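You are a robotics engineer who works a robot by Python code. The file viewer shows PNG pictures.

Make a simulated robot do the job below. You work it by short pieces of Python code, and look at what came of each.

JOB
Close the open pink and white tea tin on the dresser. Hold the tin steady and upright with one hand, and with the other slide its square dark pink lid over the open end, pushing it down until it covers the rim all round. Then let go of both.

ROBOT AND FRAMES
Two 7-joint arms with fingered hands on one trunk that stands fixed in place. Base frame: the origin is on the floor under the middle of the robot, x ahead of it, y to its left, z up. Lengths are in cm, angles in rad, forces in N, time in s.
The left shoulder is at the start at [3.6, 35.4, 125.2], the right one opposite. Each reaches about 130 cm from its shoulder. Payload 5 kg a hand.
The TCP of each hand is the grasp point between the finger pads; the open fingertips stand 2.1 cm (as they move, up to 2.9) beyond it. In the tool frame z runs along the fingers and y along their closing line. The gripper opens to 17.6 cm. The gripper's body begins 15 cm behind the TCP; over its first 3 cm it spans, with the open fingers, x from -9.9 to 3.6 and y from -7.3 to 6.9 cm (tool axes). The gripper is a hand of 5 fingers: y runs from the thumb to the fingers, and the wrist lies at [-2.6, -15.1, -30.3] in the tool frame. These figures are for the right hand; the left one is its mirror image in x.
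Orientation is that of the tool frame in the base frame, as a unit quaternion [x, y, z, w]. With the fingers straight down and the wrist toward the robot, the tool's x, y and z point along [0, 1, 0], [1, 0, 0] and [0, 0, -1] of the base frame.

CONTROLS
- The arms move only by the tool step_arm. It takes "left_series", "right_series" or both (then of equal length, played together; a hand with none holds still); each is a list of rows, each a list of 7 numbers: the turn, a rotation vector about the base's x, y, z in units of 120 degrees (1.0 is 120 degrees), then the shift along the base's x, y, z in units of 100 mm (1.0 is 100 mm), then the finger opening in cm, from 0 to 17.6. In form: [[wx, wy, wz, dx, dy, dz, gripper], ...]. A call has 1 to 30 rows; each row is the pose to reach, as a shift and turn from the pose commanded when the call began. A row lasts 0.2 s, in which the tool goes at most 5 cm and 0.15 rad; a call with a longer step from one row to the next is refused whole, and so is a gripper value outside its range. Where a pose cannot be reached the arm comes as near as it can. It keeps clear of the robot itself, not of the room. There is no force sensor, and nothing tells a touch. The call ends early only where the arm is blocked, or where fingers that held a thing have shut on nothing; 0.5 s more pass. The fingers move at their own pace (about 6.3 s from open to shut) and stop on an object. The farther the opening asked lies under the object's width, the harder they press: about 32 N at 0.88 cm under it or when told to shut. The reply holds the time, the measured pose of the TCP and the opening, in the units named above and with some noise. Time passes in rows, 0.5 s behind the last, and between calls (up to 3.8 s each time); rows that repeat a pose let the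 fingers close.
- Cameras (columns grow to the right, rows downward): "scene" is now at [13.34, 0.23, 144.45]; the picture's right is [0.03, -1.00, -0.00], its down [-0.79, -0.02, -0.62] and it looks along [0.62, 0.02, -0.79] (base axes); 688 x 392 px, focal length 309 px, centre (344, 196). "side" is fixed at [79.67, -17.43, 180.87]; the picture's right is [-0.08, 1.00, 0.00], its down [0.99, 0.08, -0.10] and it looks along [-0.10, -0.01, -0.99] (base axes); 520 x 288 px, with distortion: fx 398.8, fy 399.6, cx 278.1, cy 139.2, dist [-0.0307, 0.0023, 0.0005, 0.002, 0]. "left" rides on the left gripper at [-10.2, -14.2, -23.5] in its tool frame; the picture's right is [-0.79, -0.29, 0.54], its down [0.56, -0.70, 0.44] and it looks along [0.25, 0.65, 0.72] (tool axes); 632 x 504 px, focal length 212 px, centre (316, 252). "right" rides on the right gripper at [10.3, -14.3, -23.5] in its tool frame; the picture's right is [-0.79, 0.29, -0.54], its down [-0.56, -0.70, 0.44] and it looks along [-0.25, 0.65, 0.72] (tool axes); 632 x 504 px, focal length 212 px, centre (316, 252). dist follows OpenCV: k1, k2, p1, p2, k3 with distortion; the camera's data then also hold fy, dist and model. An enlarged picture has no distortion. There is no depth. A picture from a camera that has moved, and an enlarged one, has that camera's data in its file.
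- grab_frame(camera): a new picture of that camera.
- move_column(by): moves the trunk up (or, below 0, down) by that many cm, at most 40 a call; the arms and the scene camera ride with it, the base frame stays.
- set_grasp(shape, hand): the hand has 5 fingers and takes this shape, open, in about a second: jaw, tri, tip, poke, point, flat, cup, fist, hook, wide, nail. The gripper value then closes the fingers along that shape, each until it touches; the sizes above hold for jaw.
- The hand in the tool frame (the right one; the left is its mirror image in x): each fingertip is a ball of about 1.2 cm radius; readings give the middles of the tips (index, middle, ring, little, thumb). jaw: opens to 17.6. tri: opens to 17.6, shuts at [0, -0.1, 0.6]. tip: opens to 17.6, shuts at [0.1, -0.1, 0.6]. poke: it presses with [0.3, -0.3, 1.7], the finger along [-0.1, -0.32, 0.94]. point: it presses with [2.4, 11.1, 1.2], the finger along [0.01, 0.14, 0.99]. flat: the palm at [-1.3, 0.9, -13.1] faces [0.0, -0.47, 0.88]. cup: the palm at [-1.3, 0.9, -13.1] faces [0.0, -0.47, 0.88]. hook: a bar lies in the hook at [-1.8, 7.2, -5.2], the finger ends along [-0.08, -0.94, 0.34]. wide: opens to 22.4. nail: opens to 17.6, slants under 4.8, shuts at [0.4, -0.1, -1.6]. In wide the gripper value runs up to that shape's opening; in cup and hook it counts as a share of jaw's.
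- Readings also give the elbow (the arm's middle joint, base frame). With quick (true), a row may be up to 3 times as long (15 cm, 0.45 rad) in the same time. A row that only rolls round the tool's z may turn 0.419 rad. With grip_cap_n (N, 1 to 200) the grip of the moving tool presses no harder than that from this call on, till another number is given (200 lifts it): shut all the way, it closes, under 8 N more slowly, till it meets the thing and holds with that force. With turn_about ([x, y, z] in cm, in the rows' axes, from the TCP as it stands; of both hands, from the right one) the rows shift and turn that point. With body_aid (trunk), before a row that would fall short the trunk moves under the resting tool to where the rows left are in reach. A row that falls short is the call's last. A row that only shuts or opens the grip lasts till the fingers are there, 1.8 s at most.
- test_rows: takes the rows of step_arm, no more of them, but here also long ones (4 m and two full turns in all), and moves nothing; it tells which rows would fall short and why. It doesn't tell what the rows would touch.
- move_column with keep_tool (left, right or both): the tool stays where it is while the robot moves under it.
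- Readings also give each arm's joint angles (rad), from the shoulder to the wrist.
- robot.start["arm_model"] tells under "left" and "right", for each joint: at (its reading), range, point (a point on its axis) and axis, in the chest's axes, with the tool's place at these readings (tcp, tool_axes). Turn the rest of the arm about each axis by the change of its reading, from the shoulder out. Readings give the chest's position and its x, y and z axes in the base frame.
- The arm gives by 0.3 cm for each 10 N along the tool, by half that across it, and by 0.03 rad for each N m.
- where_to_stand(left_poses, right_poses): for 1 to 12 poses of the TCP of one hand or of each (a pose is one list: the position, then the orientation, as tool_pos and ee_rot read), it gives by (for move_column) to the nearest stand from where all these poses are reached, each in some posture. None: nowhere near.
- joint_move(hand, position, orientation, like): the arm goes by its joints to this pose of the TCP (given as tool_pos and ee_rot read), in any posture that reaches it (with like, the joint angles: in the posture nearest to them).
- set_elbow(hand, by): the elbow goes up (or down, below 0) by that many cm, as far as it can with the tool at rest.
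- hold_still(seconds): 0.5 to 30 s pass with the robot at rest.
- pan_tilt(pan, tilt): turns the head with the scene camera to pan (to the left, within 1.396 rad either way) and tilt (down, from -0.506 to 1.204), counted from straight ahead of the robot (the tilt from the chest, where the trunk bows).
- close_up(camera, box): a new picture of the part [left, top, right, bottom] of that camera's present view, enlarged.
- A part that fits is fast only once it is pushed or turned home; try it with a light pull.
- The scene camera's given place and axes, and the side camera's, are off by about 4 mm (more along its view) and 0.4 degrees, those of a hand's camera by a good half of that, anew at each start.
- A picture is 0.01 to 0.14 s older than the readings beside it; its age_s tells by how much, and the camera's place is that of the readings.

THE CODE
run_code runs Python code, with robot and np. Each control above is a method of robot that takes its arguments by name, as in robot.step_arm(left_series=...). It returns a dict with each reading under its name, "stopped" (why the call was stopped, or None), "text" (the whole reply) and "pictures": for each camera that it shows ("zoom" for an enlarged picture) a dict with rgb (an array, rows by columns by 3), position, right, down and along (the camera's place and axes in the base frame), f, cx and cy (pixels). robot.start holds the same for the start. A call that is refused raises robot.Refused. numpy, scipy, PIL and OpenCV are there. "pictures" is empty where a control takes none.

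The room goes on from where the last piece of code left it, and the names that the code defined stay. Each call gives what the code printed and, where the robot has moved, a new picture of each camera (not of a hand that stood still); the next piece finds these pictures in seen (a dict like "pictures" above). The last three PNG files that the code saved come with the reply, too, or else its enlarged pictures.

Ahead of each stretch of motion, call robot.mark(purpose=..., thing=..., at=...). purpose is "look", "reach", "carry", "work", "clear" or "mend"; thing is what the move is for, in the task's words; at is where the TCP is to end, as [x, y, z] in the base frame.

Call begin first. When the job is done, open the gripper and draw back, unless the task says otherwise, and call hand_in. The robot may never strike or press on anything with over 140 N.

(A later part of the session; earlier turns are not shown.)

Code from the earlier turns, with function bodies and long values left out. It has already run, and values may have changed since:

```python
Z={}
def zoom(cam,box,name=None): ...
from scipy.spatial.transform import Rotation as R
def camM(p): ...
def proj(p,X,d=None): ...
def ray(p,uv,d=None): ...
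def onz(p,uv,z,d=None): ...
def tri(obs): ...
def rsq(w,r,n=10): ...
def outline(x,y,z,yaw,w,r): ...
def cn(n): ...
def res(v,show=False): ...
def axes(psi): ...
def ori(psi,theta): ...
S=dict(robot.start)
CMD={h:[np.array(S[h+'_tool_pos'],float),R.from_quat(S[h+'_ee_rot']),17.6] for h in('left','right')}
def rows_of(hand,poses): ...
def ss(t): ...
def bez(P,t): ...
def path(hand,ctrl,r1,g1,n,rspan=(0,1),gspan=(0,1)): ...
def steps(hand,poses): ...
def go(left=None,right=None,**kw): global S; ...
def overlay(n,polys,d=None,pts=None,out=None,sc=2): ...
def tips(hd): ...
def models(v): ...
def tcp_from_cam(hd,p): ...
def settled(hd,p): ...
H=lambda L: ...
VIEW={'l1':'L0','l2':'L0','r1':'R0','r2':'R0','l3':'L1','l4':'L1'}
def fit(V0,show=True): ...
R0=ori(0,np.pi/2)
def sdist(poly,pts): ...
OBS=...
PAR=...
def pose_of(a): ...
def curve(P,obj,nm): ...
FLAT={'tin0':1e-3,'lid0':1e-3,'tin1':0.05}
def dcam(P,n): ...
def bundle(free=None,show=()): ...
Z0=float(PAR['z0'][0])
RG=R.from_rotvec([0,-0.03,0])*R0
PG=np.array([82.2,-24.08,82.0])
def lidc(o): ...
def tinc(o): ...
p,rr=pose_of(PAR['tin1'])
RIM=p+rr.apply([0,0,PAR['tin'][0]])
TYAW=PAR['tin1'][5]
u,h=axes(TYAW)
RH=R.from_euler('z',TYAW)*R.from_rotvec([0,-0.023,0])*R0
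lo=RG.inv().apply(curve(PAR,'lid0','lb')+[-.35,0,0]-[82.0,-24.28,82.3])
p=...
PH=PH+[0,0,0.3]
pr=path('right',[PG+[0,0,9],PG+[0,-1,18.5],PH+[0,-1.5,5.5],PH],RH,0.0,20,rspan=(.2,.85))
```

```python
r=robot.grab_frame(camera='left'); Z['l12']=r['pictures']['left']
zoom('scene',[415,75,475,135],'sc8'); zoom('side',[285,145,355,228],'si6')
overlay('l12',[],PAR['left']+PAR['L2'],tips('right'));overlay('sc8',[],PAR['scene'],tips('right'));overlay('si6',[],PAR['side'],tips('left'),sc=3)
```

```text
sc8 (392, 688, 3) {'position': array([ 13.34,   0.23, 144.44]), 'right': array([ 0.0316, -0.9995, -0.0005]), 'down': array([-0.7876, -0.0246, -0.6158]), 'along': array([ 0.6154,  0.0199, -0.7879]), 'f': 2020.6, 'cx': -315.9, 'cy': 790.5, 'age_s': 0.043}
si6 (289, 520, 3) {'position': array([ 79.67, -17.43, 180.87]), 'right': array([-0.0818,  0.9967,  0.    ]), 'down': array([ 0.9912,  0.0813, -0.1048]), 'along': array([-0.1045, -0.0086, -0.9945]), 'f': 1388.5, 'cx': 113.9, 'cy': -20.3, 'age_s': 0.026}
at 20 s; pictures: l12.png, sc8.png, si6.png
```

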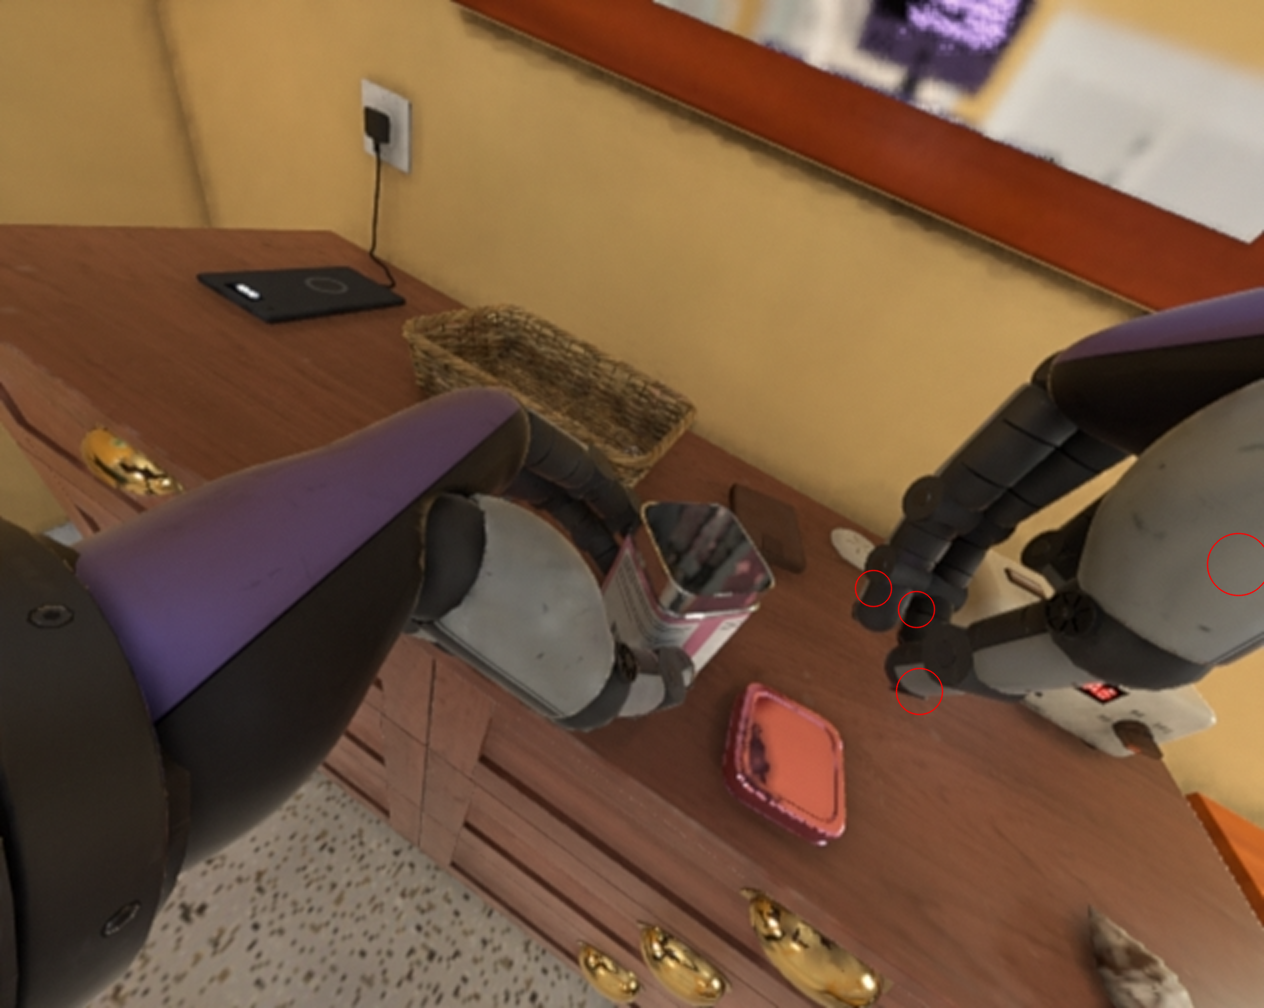

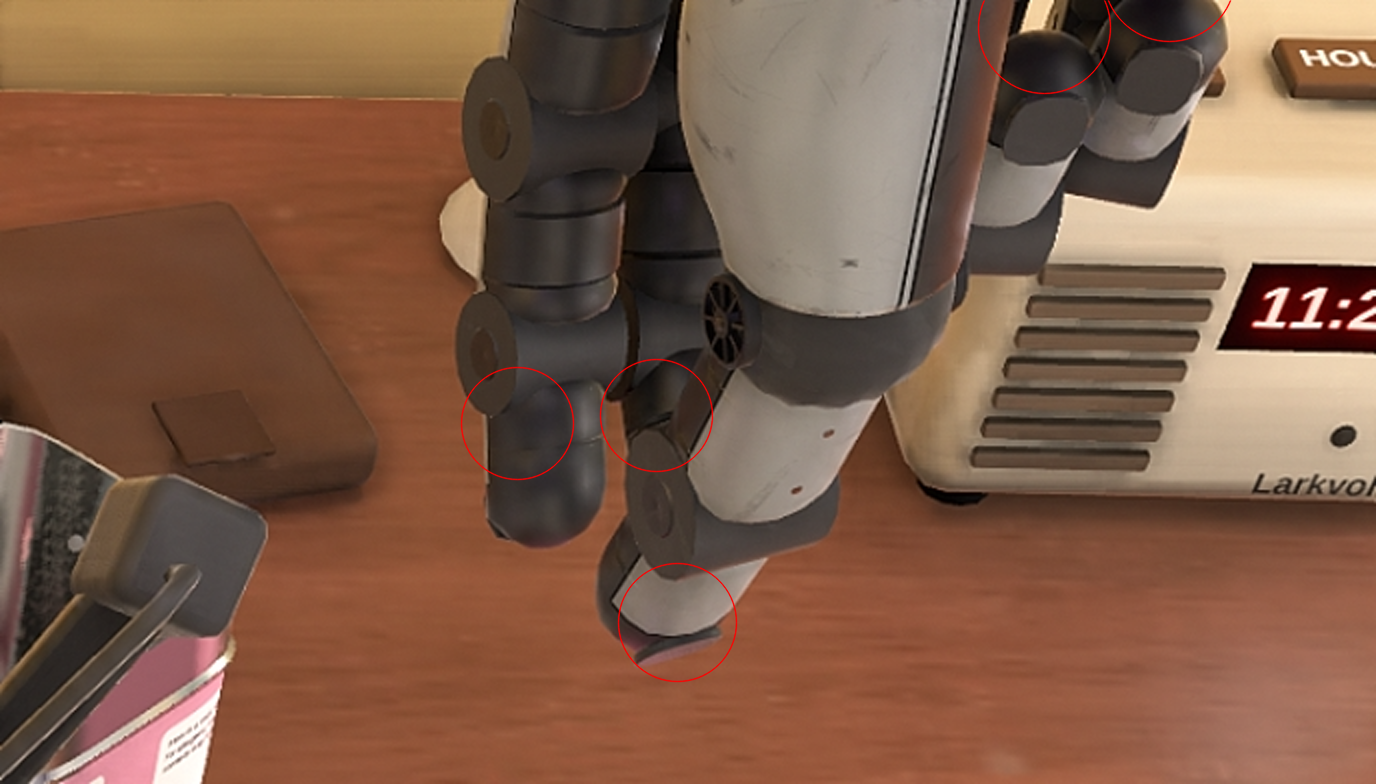

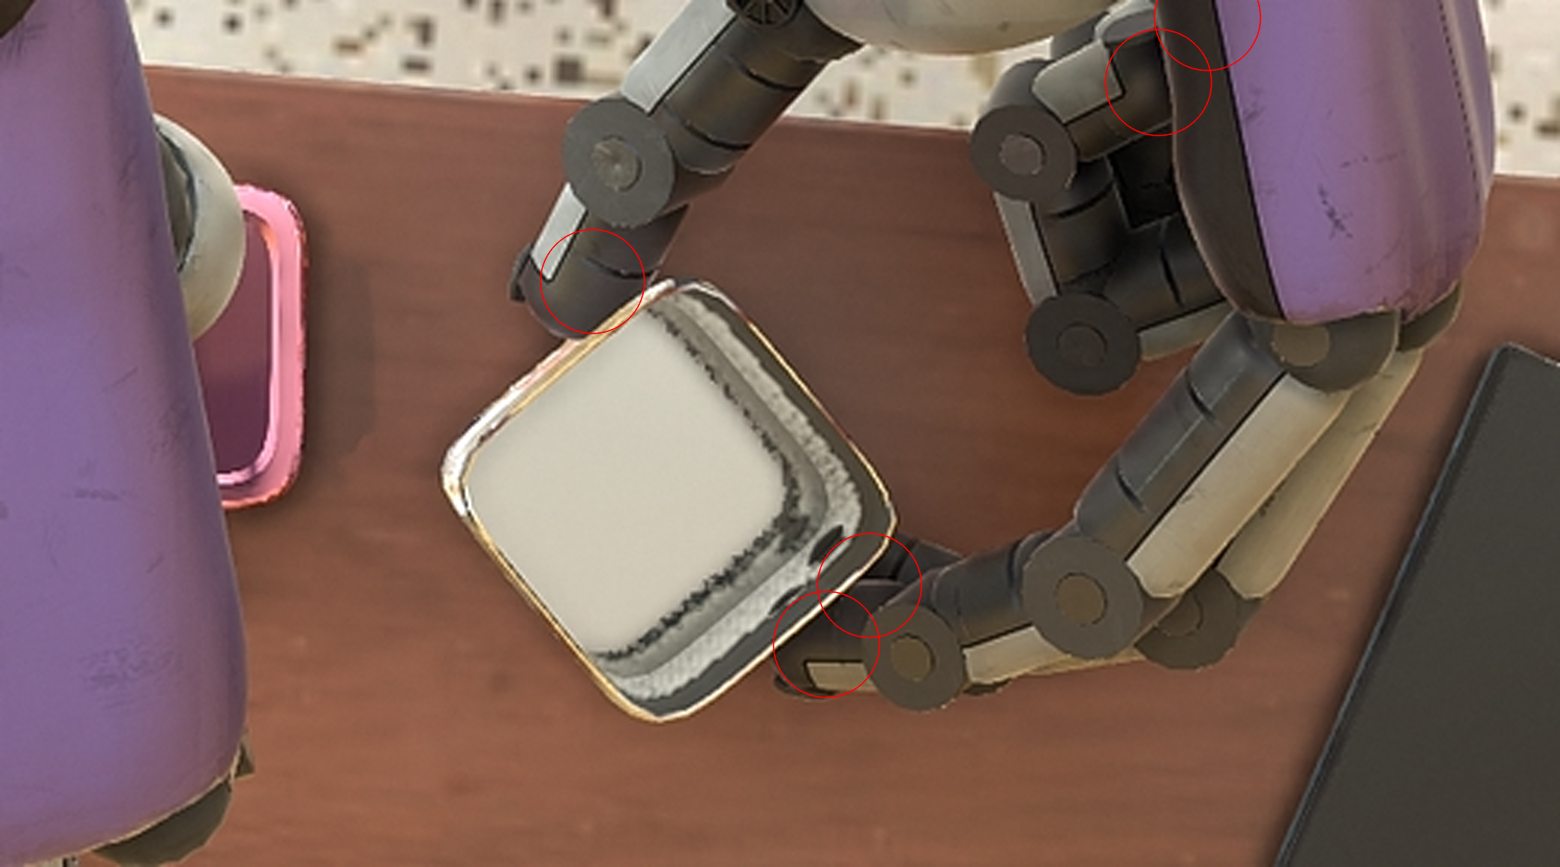

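```python
OBS+=[('r7','lid1','lt',H([(600,131),(650,149),(740,208),(840,275),(925,334),(968,385),(977,440),(945,525),(890,650),(830,780),(775,860),(725,882),(650,860),(540,795),(430,728),(335,667),(295,600),(315,510),(390,385),(470,255),(540,160)])),
('r7','lid1','lb',H([(505,180),(450,250),(370,372),(290,497),(250,580),(255,640),(300,695),(400,757),(520,826),(620,882),(675,899)])),
('l10','lid1','lt',H([(455,246),(510,262),(600,312),(700,369),(760,410),(792,480),(800,580),(805,700),(804,800),(780,838),(720,828),(620,770),(510,700),(430,650),(388,585),(393,470),(408,350),(425,275)])),
('l10','lid1','lb',H([(392,292),(372,350),(352,460),(334,580),(345,645),(395,698),(490,757),(590,816),(670,860),(715,871)])),
('sc7','lid1','lt',H([(470,210),(600,207),(760,204),(840,214),(885,260),(925,370),(965,485),(968,530),(925,563),(800,572),(650,577),(540,577),(470,545),(440,465),(405,340),(388,265),(410,226)])),
('sc7','lid1','lb',H([(364,340),(385,440),(415,560),(440,618),(500,654),(620,655),(780,651),(880,647),(935,626)]))]
VIEW.update(r7='R2',r9='R2',l10='L2',l11='L2',l9='L2',r6='R1b')
PAR['lid1']=np.r_[78.5,-22.5,Z0,0,0,0.05]; FLAT['lid1']=1e-3
bundle(show=('r7','l10','sc7'))
Z0=float(PAR['z0'][0])
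for n,uvs,s in(('si6',[(160,66),(350,82),(550,98),(900,125),(1540,176)],3),('l10',[(0,628),(250,800),(480,962)],2),('r7',[(0,780),(180,893),(350,1003)],2),('sc7',[(100,774)],2)):
    print(n,[np.round(onz(Z[n],(a/s,b/s),Z0,dcam(PAR,n))[:2],2) for a,b in uvs])
overlay('r9',tinc('tin1'),dcam(PAR,'r9'));overlay('l11',tinc('tin1'),dcam(PAR,'l11'))
```

```text
r7 lid1 lt [ 1.9  0.   0.4  0.6 -0.1 -0.8 -0.2 -0.3  0.5  0.  -1.4 -0.2  1.7  2.3  2.   1.1  0.3 -1.6  0.3  1.6 -0.5]
r7 lid1 lb [-1.3 -0.8 -0.3 -0.7  0.1 -0.4 -0.7  0.2 -1.  -2.6 -1.4]
l10 lid1 lt [ 0.5  0.5  0.6  0.   0.8 -0.4  0.9  0.8 -0.6 -0.5  0.8  0.7 -2.  -1.8 -0.1  0.7  2.5  0.4]
l10 lid1 lb [-1.3  0.2  0.4 -0.2  1.4 -0.9  0.3  0.6 -0.6 -0. ]
sc7 lid1 lt [ 1.3  1.1  0.5  0.9 -1.7 -0.9 -0.3  0.2  0.   1.2  1.6  1.2  0.7 -1.5 -0.5 -0.5  0.3]
sc7 lid1 lb [-1.6 -0.8 -0.4  0.1  1.1  0.2  0.5  0.3  0.7]
tin [11.262  7.276  1.311  7.51   9.409  7.57 ] +- [0.04  0.024 0.023 0.039 0.042 0.035]
lid [1.601 7.541 1.343 7.755] +- [0.021 0.022 0.02  0.029]
z0 [80.017] +- [0.138]
tin0 [ 81.281 -10.5    80.017  -0.     -0.      0.76 ] +- [0.119 0.052 0.138 0.    0.    0.004]
tin1 [ 81.206 -10.726  80.002  -0.007  -0.002   0.767] +- [0.125 0.057 0.137 0.002 0.003 0.004]
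lid0 [ 82.027 -24.118  80.017  -0.      0.      0.001] +- [0.119 0.065 0.138 0.    0.    0.003]
scene [ 0.168 -0.026  0.44   0.006  0.004  0.003] +- [0.194 0.18  0.226 0.002 0.002 0.002]
side [-0.27  -0.209  0.463 -0.003  0.003  0.005] +- [0.217 0.239 0.238 0.003 0.002 0.003]
left [-0.044 -0.159 -0.02  -0.001  0.002 -0.005] +- [0.087 0.08  0.14  0.002 0.002 0.002]
right [-0.027 -0.061 -0.027  0.001 -0.001  0.004] +- [0.091 0.087 0.143 0.002 0.002 0.002]
L0 [-0.029 -0.003 -0.109 -0.003 -0.002  0.001] +- [0.079 0.083 0.078 0.002 0.001 0.001]
L2 [-0.    -0.016  0.051  0.001  0.001 -0.002] +- [0.069 0.071 0.07  0.002 0.002 0.002]
R0 [ 0.014 -0.028 -0.025 -0.002  0.     0.002] +- [0.085 0.082 0.082 0.002 0.002 0.002]
R1 [-0.082 -0.004  0.065  0.001 -0.001 -0.   ] +- [0.072 0.071 0.072 0.002 0.002 0.002]
L1 [ 0.015 -0.031  0.056  0.002  0.001 -0.001] +- [0.067 0.069 0.07  0.002 0.002 0.001]
lid1 [ 78.765 -22.784  80.017   0.     -0.      0.073] +- [0.115 0.065 0.138 0.    0.    0.004]
R2 [ 0.059  0.013 -0.044  0.001 -0.     0.   ] +- [0.076 0.076 0.074 0.002 0.002 0.002]
R1b [0. 0. 0. 0. 0. 0.] +- [0.1   0.1   0.1   0.002 0.002 0.002]
si6 [array([ 72.1 , -23.04]), array([ 72.09, -18.43]), array([ 72.06, -13.58]), array([71.98, -5.12]), array([71.87, 10.32])]
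l10 [array([ 72.16, -14.31]), array([ 72.19, -18.74]), array([ 72.17, -22.66])]
r7 [array([ 72.25, -18.36]), array([ 72.35, -20.83]), array([ 72.42, -23.26])]
sc7 [array([ 72.26, -14.14])]
at 20 s; pictures: r9.png, l11.png
```

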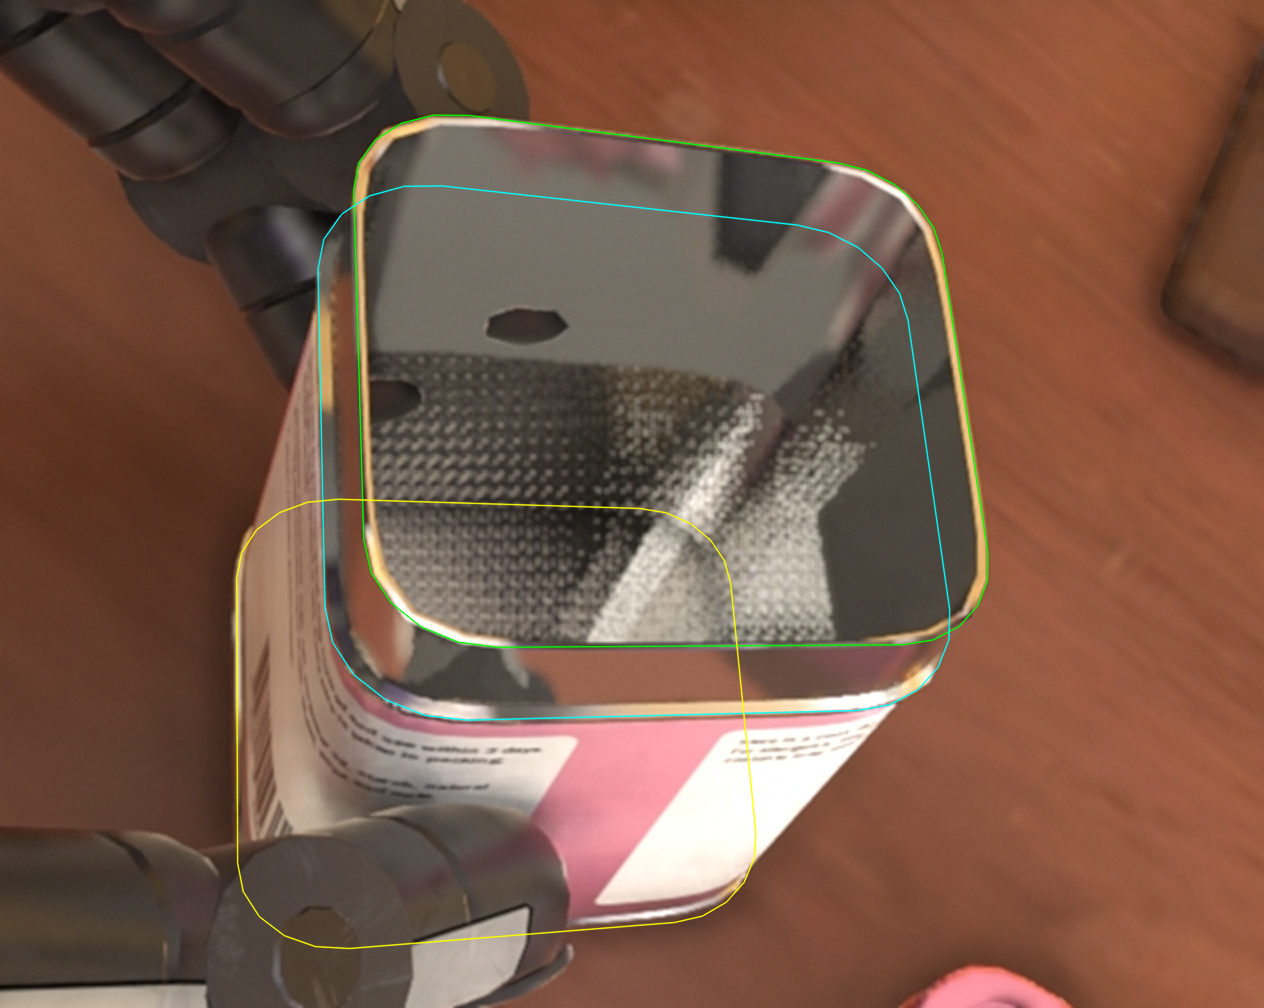

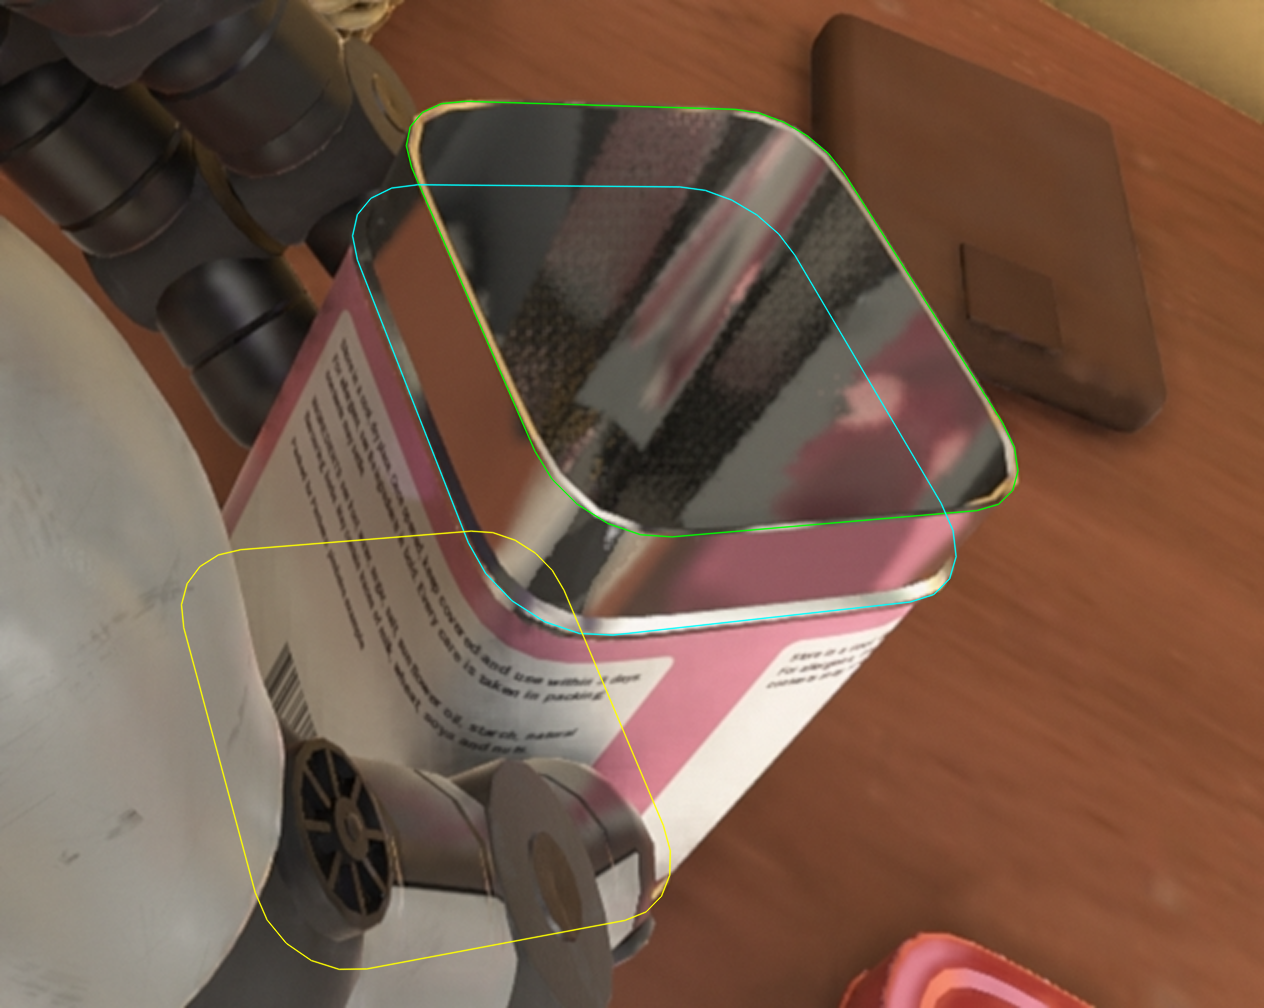

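```python
GY=0.21; GT=-0.086
ug,hg=axes(GY)
RG=R.from_euler('z',GY)*R.from_rotvec([0,GT,0])*R0
L1=PAR['lid1'][:3].copy()
def tcp_for(sf,g,hf):
    # finger ball centres sf along ug from the lid's present centre, hf above the top
    f=L1+sf*ug+[0,0,hf]
    return f-RG.apply([0,g/2+1.25,0.72])
PA=tcp_for(6.1,13,1.33)+[0.1,0,0]
print(PA,'thumb',PA+RG.apply([0,-7.9,.48]),'cam',PA+RG.apply([10.3,-14.3,-23.5]))
PB=tcp_for(-3.6+5.05,7.0,1.33)+[0.1,0,0]
print(PB,'thumb',PB+RG.apply([0,-5.5,.48]),'cam',PB+RG.apply([10.3,-14.3,-23.5]))
P1=PA+[0,0,2.3]
pr=path('right',[P1+[1,0,5],P1],RG,13.0,22,rspan=(0,.6))
pr=[(a,b,13.0) for a,b,c in pr]
t=robot.test_rows(right_series=rows_of('right',pr+[(PA,RG,13),(PB,RG,7.4)]))['text'];print(t)
if t.startswith('every row'):
    robot.mark(purpose="mend",thing="square dark pink lid",at=[float(a) for a in PB])
    go(right=pr)
    zoom('right',[225,230,375,390],'r10'); zoom('left',[340,290,480,470],'l13'); zoom('scene',[408,115,468,185],'sc9')
    overlay('r10',lidc('lid1'),PAR['right'],tips('right'));overlay('l13',lidc('lid1'),PAR['left']+PAR['L2'],tips('right'));overlay('sc9',lidc('lid1'),PAR['scene'],tips('right'))
```

```text
[ 77.21835634 -23.13537549  81.39871334] thumb [ 69.56079026 -24.76752784  80.24192445] cam [ 59.16290017 -16.45239511 103.58357926]
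[ 75.59376174 -23.48164555  81.65639543] thumb [ 70.27479499 -24.61534313  80.70575221] cam [ 57.53830557 -16.79866517 103.84126135]
every row is in reach
right fingertips at the last pose, as now bent (base frame): [[76.7, -21.8, 81.1], [77.4, -24.9, 81.1], [74.6, -28.3, 91.2], [74.6, -30.3, 92.3], [73.9, -24.0, 81.0]]
clock: 24.7
left_tool_pos: [79.87, -8.72, 85.48]
left_ee_rot: [0.35, 0.816, -0.182, 0.421]
left_opening: 6.47
left_shape: tri
left_fingertips: [[-1.53, 4.48, 0.75], [1.51, 4.35, 0.75], [4.39, -0.69, -11.46], [6.49, -1.03, -12.46], [-0.02, -5.04, 0.49]]
left_joint angles: [0.78, 0.209, -1.169, 1.881, -0.253, -1.484, 2.309]
left_elbow: [37.35, 42.39, 88.78]
right_tool_pos: [77.28, -23.23, 83.8]
right_ee_rot: [0.63, 0.776, 0.031, 0.029]
right_opening: 13.28
right_shape: tri
right_fingertips: [[1.5, 7.62, 0.72], [-1.45, 7.72, 0.58], [-4.42, -1.21, -9.78], [-6.26, -1.55, -10.72], [-0.05, -7.93, 0.62]]
right_joint angles: [0.833, 0.679, -0.824, 2.033, 0.552, -1.417, 0.747]
right_elbow: [33.68, -64.6, 97.87]
right joints allow a turn about the tool's z of: [0.873, -3.665]
trunk travel left (down, up): [-41.1, 39.0]
chest position: [3.4, 0.02, 125.32]
chest axes: [[0.9969, 0.0, -0.0789], [0.0, 1.0, 0.0001], [0.0789, -0.0001, 0.9969]]
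head pan, tilt: [0.031, 0.894]
stopped: None
left err [-0.13  0.25  0.18] [ 0.003   0.006  -0.0012]
right err [ 0.06 -0.09  0.1 ] [-0.0061  0.0001 -0.0033]
r10 (504, 632, 3) {'position': array([ 59.3 , -16.63, 105.9 ]), 'right': array([ 0.3967, -0.7235,  0.565 ]), 'down': array([-0.5319, -0.6828, -0.5009]), 'along': array([ 0.7481, -0.1019, -0.6557]), 'f': 666.3, 'cx': 366.4, 'cy': 69.3, 'age_s': 0.035}
l13 (504, 632, 3) {'position': array([ 60.4 ,  -9.09, 107.52]), 'right': array([ 0.4103, -0.8485,  0.3343]), 'down': array([-0.4826, -0.513 , -0.7098]), 'along': array([ 0.7738,  0.1299, -0.62  ]), 'f': 592.3, 'cx': 52.8, 'cy': -106.4, 'age_s': 0.029}
sc9 (392, 688, 3) {'position': array([ 13.35,   0.22, 144.43]), 'right': array([ 0.0317, -0.9995, -0.0006]), 'down': array([-0.7876, -0.0246, -0.6157]), 'along': array([ 0.6154,  0.02  , -0.788 ]), 'f': 1731.9, 'cx': -182.4, 'cy': 453.6, 'age_s': 0.03}
at 25 s; pictures: scene, right, side, r10.png, l13.png, sc9.png
```

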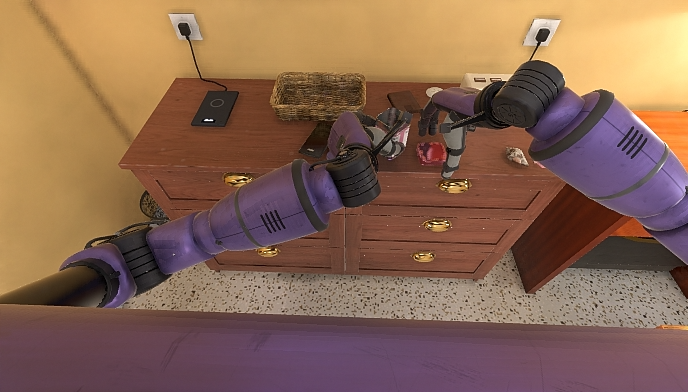

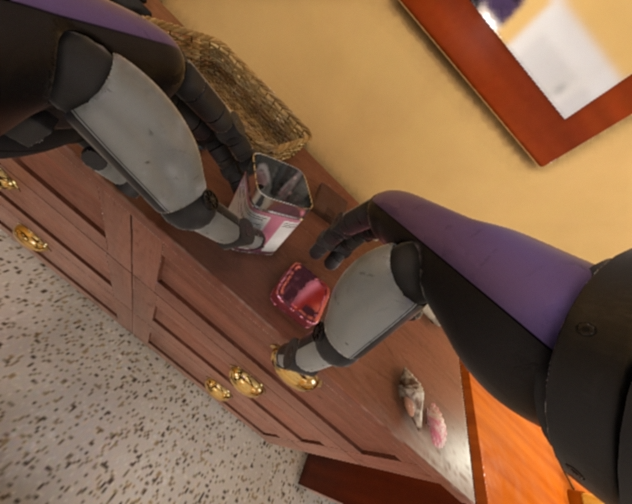

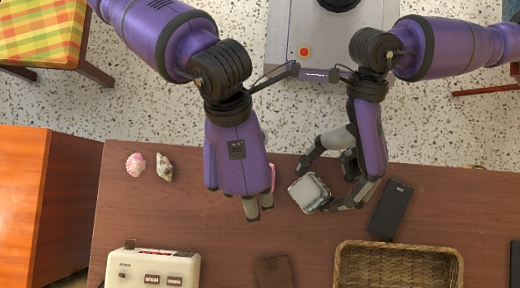

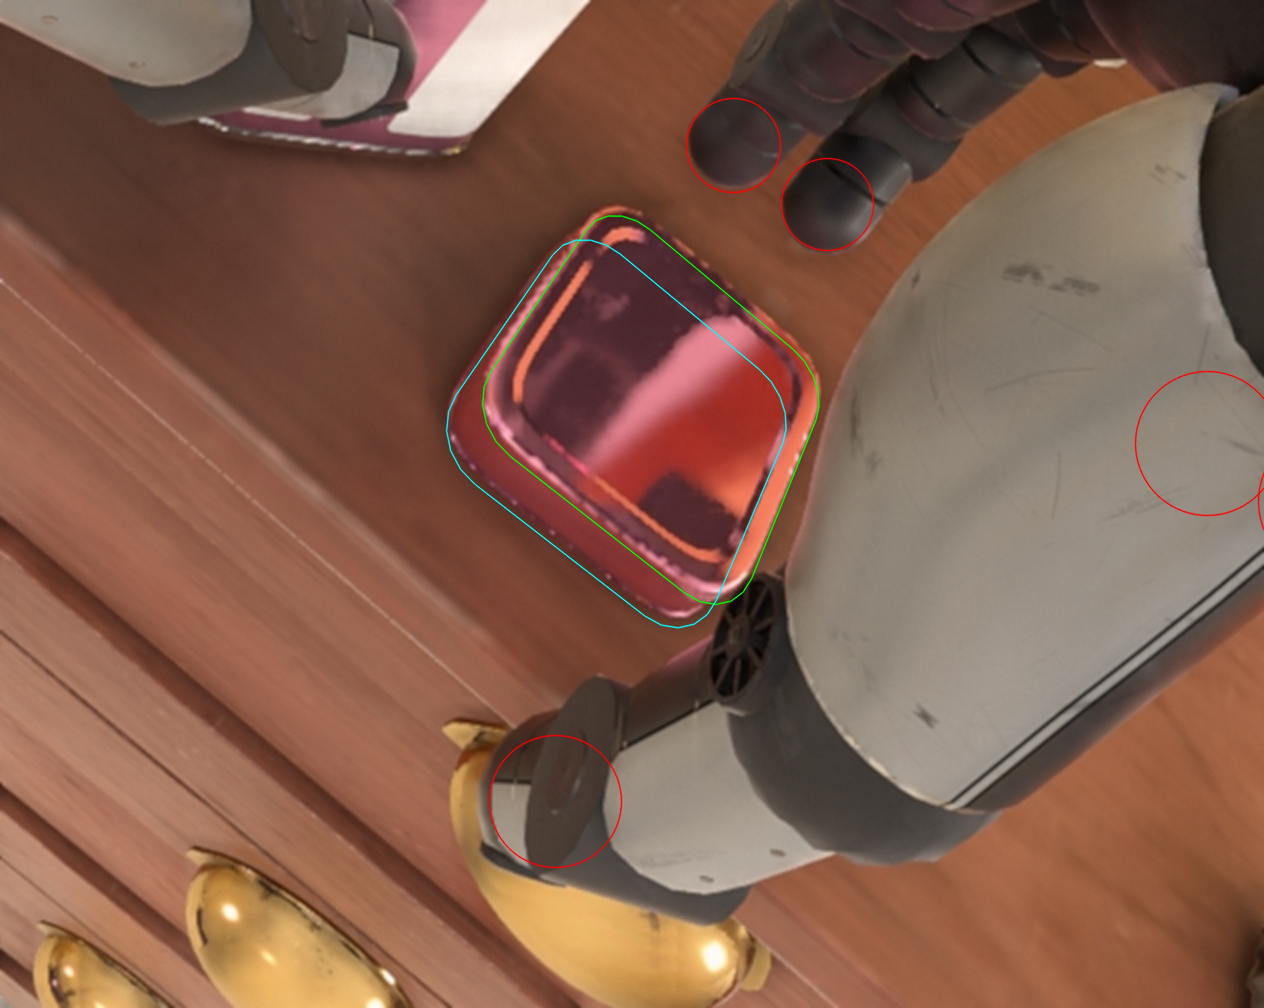

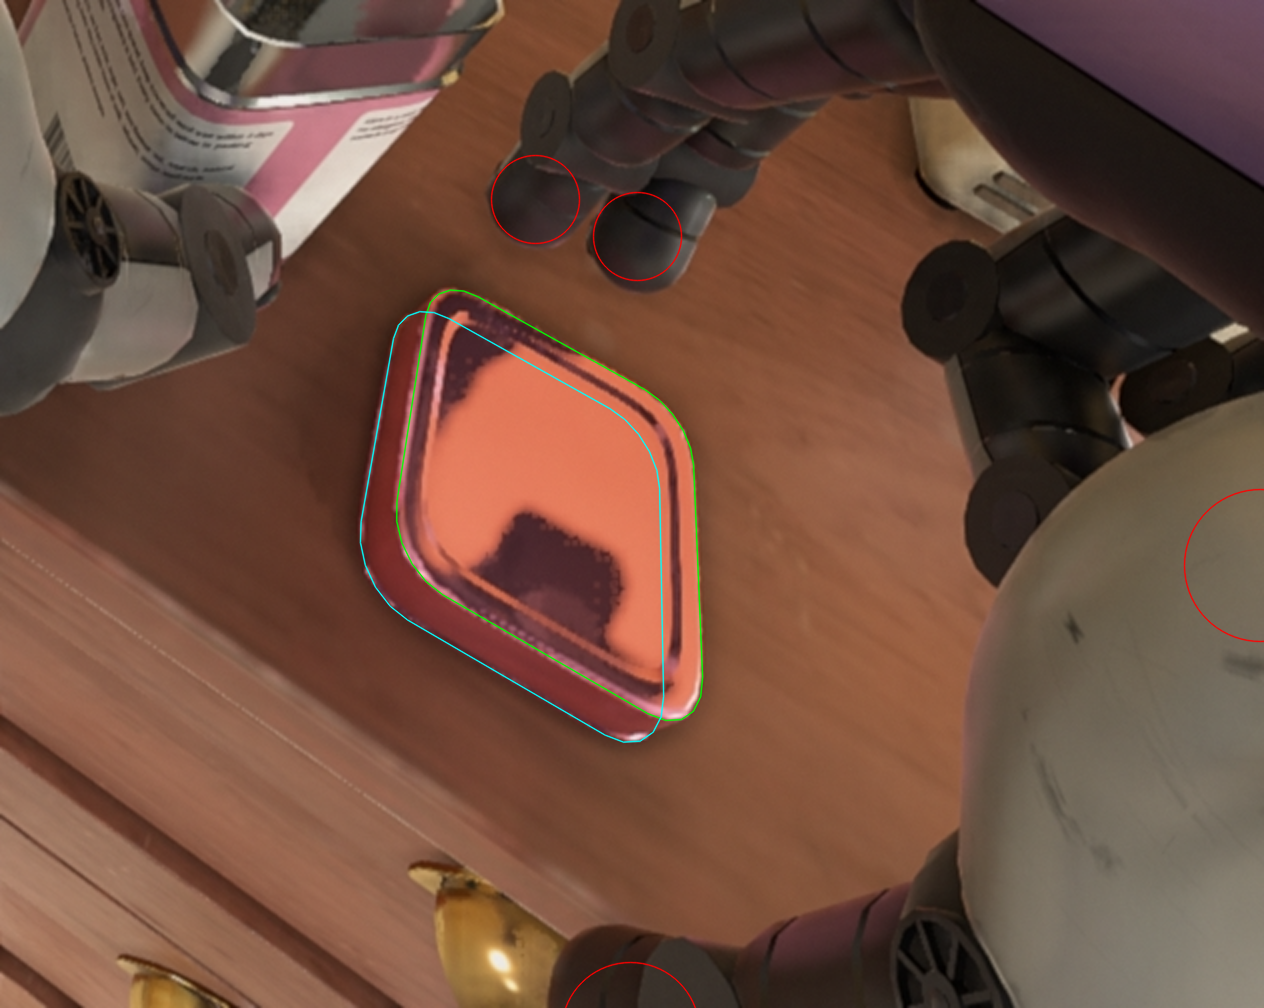

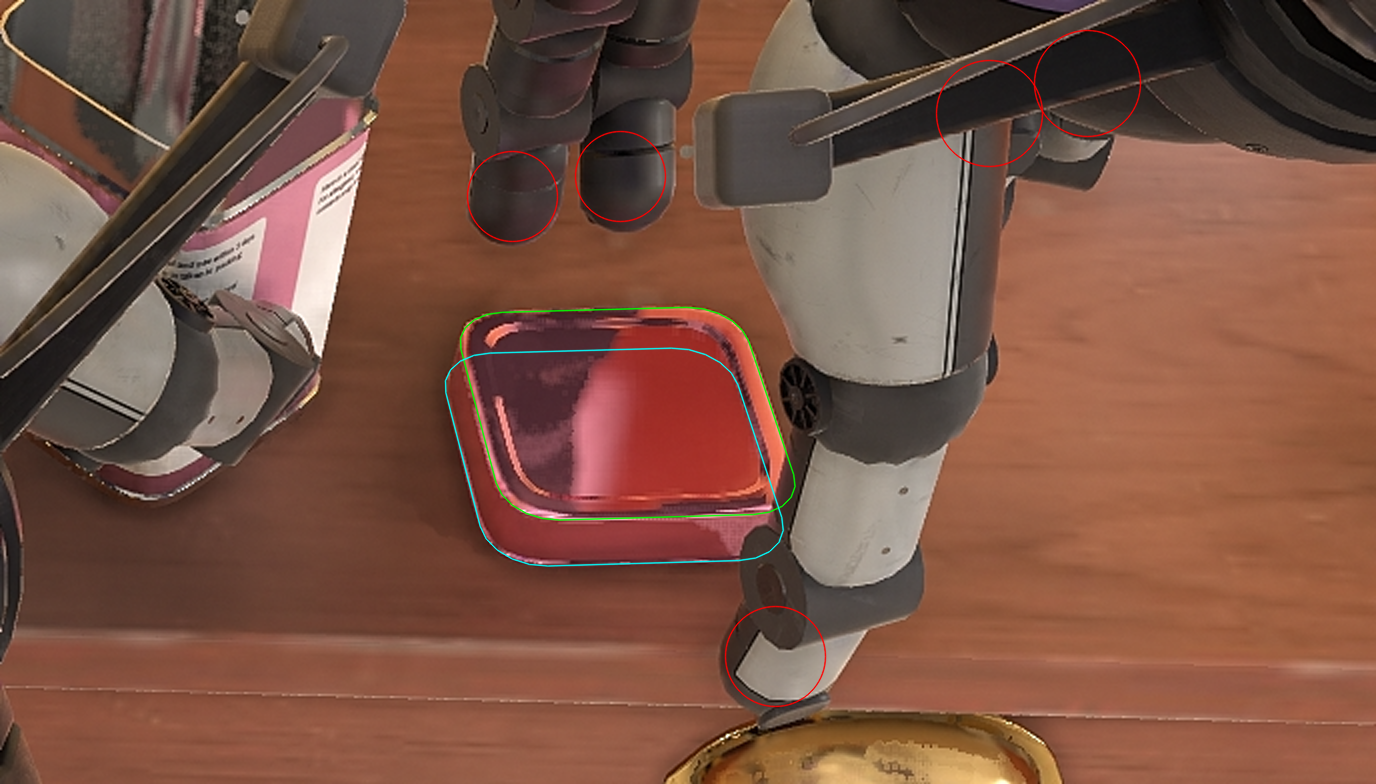

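```python
PA=PA+[-0.2,0.05,-0.17]
go(right=path('right',[PA],RG,13.0,5))
print(np.round(tips('right'),2))
zoom('right',[225,230,375,390],'r11'); zoom('left',[340,290,480,470],'l14'); zoom('scene',[408,115,468,185],'sc10')
overlay('l14',lidc('lid1'),PAR['left']+PAR['L2'],tips('right'));overlay('sc10',lidc('lid1'),PAR['scene'],tips('right'))
```

```text
clock: 26.2
left_tool_pos: [79.86, -8.72, 85.48]
left_ee_rot: [0.35, 0.816, -0.182, 0.421]
left_opening: 6.47
left_shape: tri
left_fingertips: [[-1.53, 4.48, 0.75], [1.51, 4.35, 0.75], [4.39, -0.69, -11.46], [6.49, -1.03, -12.46], [-0.02, -5.04, 0.49]]
left_joint angles: [0.78, 0.209, -1.169, 1.88, -0.255, -1.482, 2.309]
left_elbow: [37.35, 42.39, 88.78]
right_tool_pos: [77.2, -23.16, 81.48]
right_ee_rot: [0.63, 0.775, 0.036, 0.031]
right_opening: 13.26
right_shape: tri
right_fingertips: [[1.5, 7.62, 0.72], [-1.6, 7.61, 0.71], [-4.42, -1.21, -9.78], [-6.26, -1.55, -10.72], [-0.05, -7.93, 0.62]]
right_joint angles: [0.805, 0.688, -0.845, 2.026, 0.517, -1.375, 0.761]
right_elbow: [32.61, -64.98, 97.1]
right joints allow a turn about the tool's z of: [0.873, -3.665]
trunk travel left (down, up): [-41.1, 39.0]
chest position: [3.37, 0.03, 125.38]
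chest axes: [[0.9969, 0.0, -0.0783], [0.0, 1.0, 0.0], [0.0783, 0.0, 0.9969]]
head pan, tilt: [0.031, 0.894]
stopped: None
left err [-0.14  0.25  0.18] [ 0.003   0.006  -0.0012]
right err [ 0.18 -0.07  0.25] [-0.0008 -0.0094 -0.0044]
[[ 84.39 -20.13  81.48]
 [ 85.01 -23.17  81.5 ]
 [ 76.01 -27.9   91.11]
 [ 75.97 -29.78  92.02]
 [ 69.54 -24.81  80.11]]
r11 (504, 632, 3) {'position': array([ 59.02, -16.56, 103.54]), 'right': array([ 0.3934, -0.7238,  0.5669]), 'down': array([-0.5289, -0.6825, -0.5044]), 'along': array([ 0.7521, -0.1014, -0.6513]), 'f': 666.3, 'cx': 366.4, 'cy': 69.3, 'age_s': 0.023}
l14 (504, 632, 3) {'position': array([ 60.39,  -9.09, 107.51]), 'right': array([ 0.4103, -0.8484,  0.3343]), 'down': array([-0.4824, -0.5131, -0.7099]), 'along': array([ 0.7739,  0.13  , -0.6198]), 'f': 592.3, 'cx': 52.8, 'cy': -106.4, 'age_s': 0.05}
sc10 (392, 688, 3) {'position': array([ 13.3 ,   0.23, 144.49]), 'right': array([ 0.0317, -0.9995, -0.0005]), 'down': array([-0.7874, -0.0247, -0.616 ]), 'along': array([ 0.6156,  0.0199, -0.7878]), 'f': 1731.9, 'cx': -182.4, 'cy': 453.6, 'age_s': 0.051}
at 26 s; pictures: scene, right, side, r11.png, l14.png, sc10.png
```

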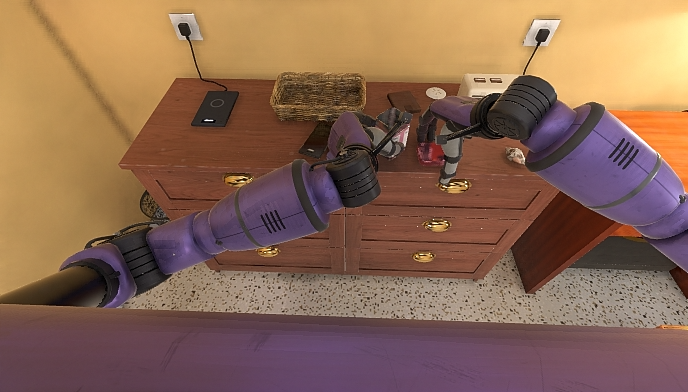

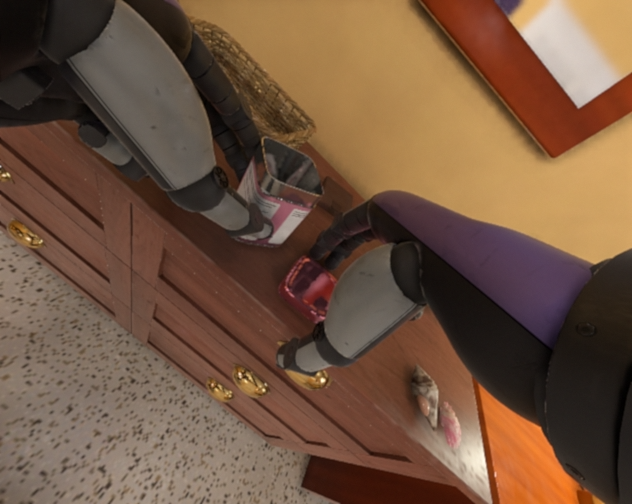

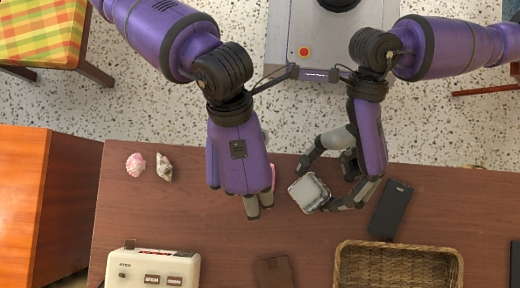

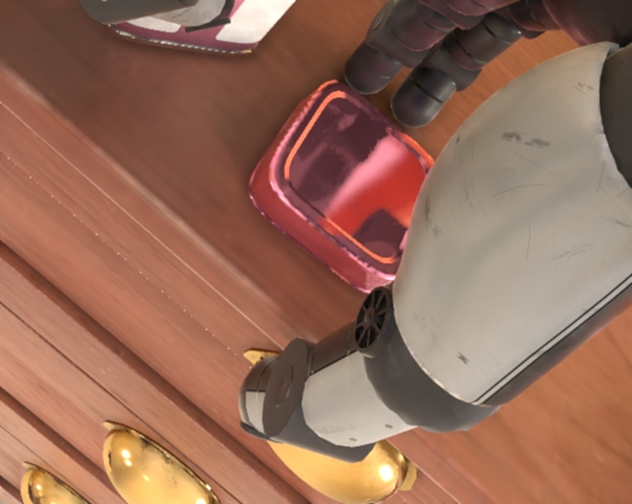

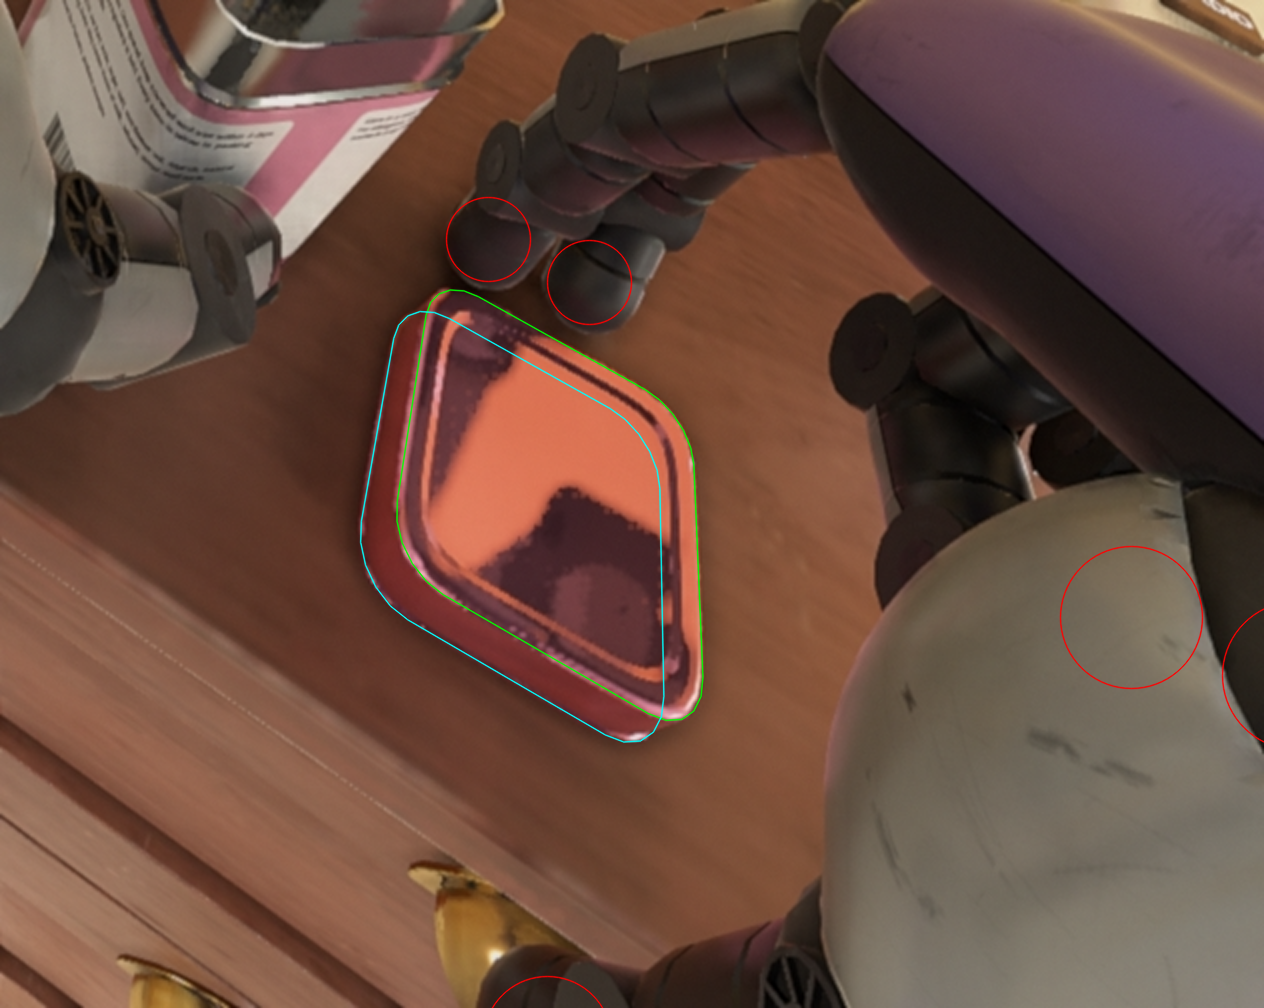

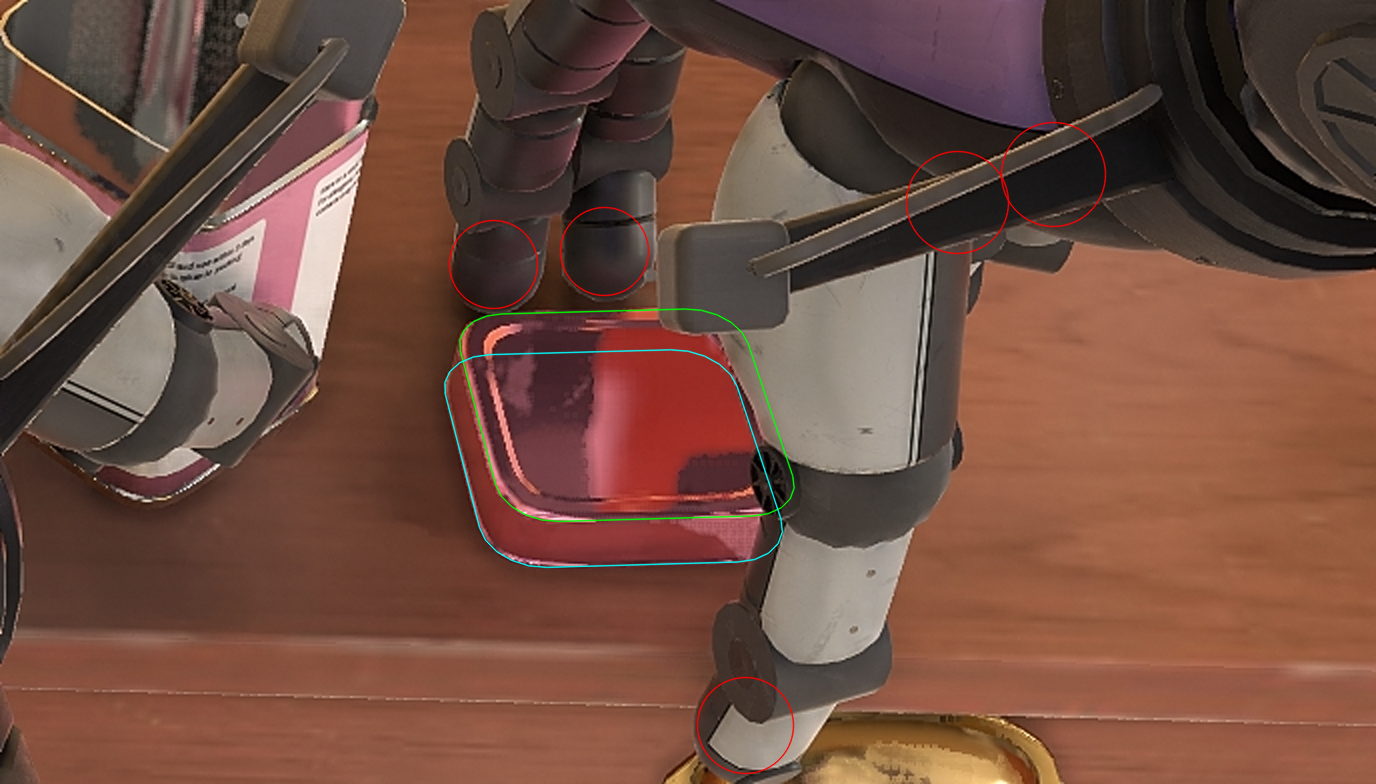

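```python
PB=np.array([75.38,-23.45,0]); n=12; pr=[]
for i in range(1,n+1):
    t=i/n; g=13+(7.2-13)*t; tilt=-0.086-0.012*t
    r_=R.from_euler('z',GY)*R.from_rotvec([0,tilt,0])*R0
    p=PA+(PB-PA)*ss(t); p[2]=81.33-0.03*t-r_.apply([0,g/2+1.15,0.72])[2]
    pr.append((p,r_,g))
PB,RG=pr[-1][0],pr[-1][1]
robot.mark(purpose="mend",thing="square dark pink lid",at=[float(a) for a in PB])
go(right=pr+[(PB,RG,0.0)],grip_cap_n=10)
print(np.round(tips('right'),2))
zoom('right',[245,240,365,370],'r12'); zoom('left',[330,320,480,500],'l15'); zoom('scene',[408,125,468,185],'sc11')
overlay('r12',[],PAR['right'],tips('right'));overlay('l15',[],PAR['left']+PAR['L2'],tips('right'));overlay('sc11',[],PAR['scene'],tips('right'))
```

```text
clock: 29.5
left_tool_pos: [79.87, -8.72, 85.48]
left_ee_rot: [0.35, 0.816, -0.182, 0.421]
left_opening: 6.47
left_shape: tri
left_fingertips: [[-1.53, 4.48, 0.75], [1.51, 4.35, 0.75], [4.39, -0.69, -11.46], [6.49, -1.03, -12.46], [-0.02, -5.04, 0.49]]
left_joint angles: [0.78, 0.209, -1.169, 1.88, -0.255, -1.482, 2.309]
left_elbow: [37.35, 42.39, 88.78]
right_tool_pos: [75.4, -23.44, 81.49]
right_ee_rot: [0.629, 0.776, 0.037, 0.031]
right_opening: 7.75
right_shape: tri
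right_fingertips: [[1.53, 5.38, 0.74], [-1.47, 5.3, 0.71], [-4.38, -1.12, -11.15], [-6.43, -1.09, -12.1], [0.05, -5.15, 0.57]]
right_joint angles: [0.784, 0.709, -0.838, 2.073, 0.511, -1.386, 0.777]
right_elbow: [31.44, -65.76, 96.66]
right joints allow a turn about the tool's z of: [0.873, -3.665]
trunk travel left (down, up): [-41.1, 39.0]
chest position: [3.39, 0.03, 125.37]
chest axes: [[0.9969, 0.0, -0.0785], [0.0, 1.0, 0.0001], [0.0785, -0.0001, 0.9969]]
head pan, tilt: [0.031, 0.894]
stopped: None
left err [-0.13  0.25  0.18] [ 0.003   0.006  -0.0012]
right err [ 0.02  0.01 -0.06] [-0.0018  0.0011 -0.0016]
[[ 80.39 -20.82  81.27]
 [ 80.93 -23.77  81.3 ]
 [ 74.16 -28.16  92.49]
 [ 74.52 -30.18  93.44]
 [ 70.43 -24.44  80.43]]
r12 (504, 632, 3) {'position': array([ 56.91, -16.89, 103.61]), 'right': array([ 0.3926, -0.7226,  0.5689]), 'down': array([-0.5262, -0.6839, -0.5055]), 'along': array([ 0.7543, -0.101 , -0.6487]), 'f': 820.0, 'cx': 358.6, 'cy': 46.5, 'age_s': 0.025}
l15 (504, 632, 3) {'position': array([ 60.4 ,  -9.09, 107.52]), 'right': array([ 0.4104, -0.8484,  0.3343]), 'down': array([-0.4824, -0.5131, -0.7098]), 'along': array([ 0.7738,  0.13  , -0.6199]), 'f': 592.3, 'cx': 66.8, 'cy': -190.4, 'age_s': 0.053}
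sc11 (392, 688, 3) {'position': array([ 13.32,   0.23, 144.49]), 'right': array([ 0.0317, -0.9995, -0.0005]), 'down': array([-0.7875, -0.0247, -0.6158]), 'along': array([ 0.6155,  0.0199, -0.7879]), 'f': 2020.6, 'cx': -270.1, 'cy': 463.9, 'age_s': 0.053}
at 29 s; pictures: scene, right, side, r12.png, l15.png, sc11.png
```

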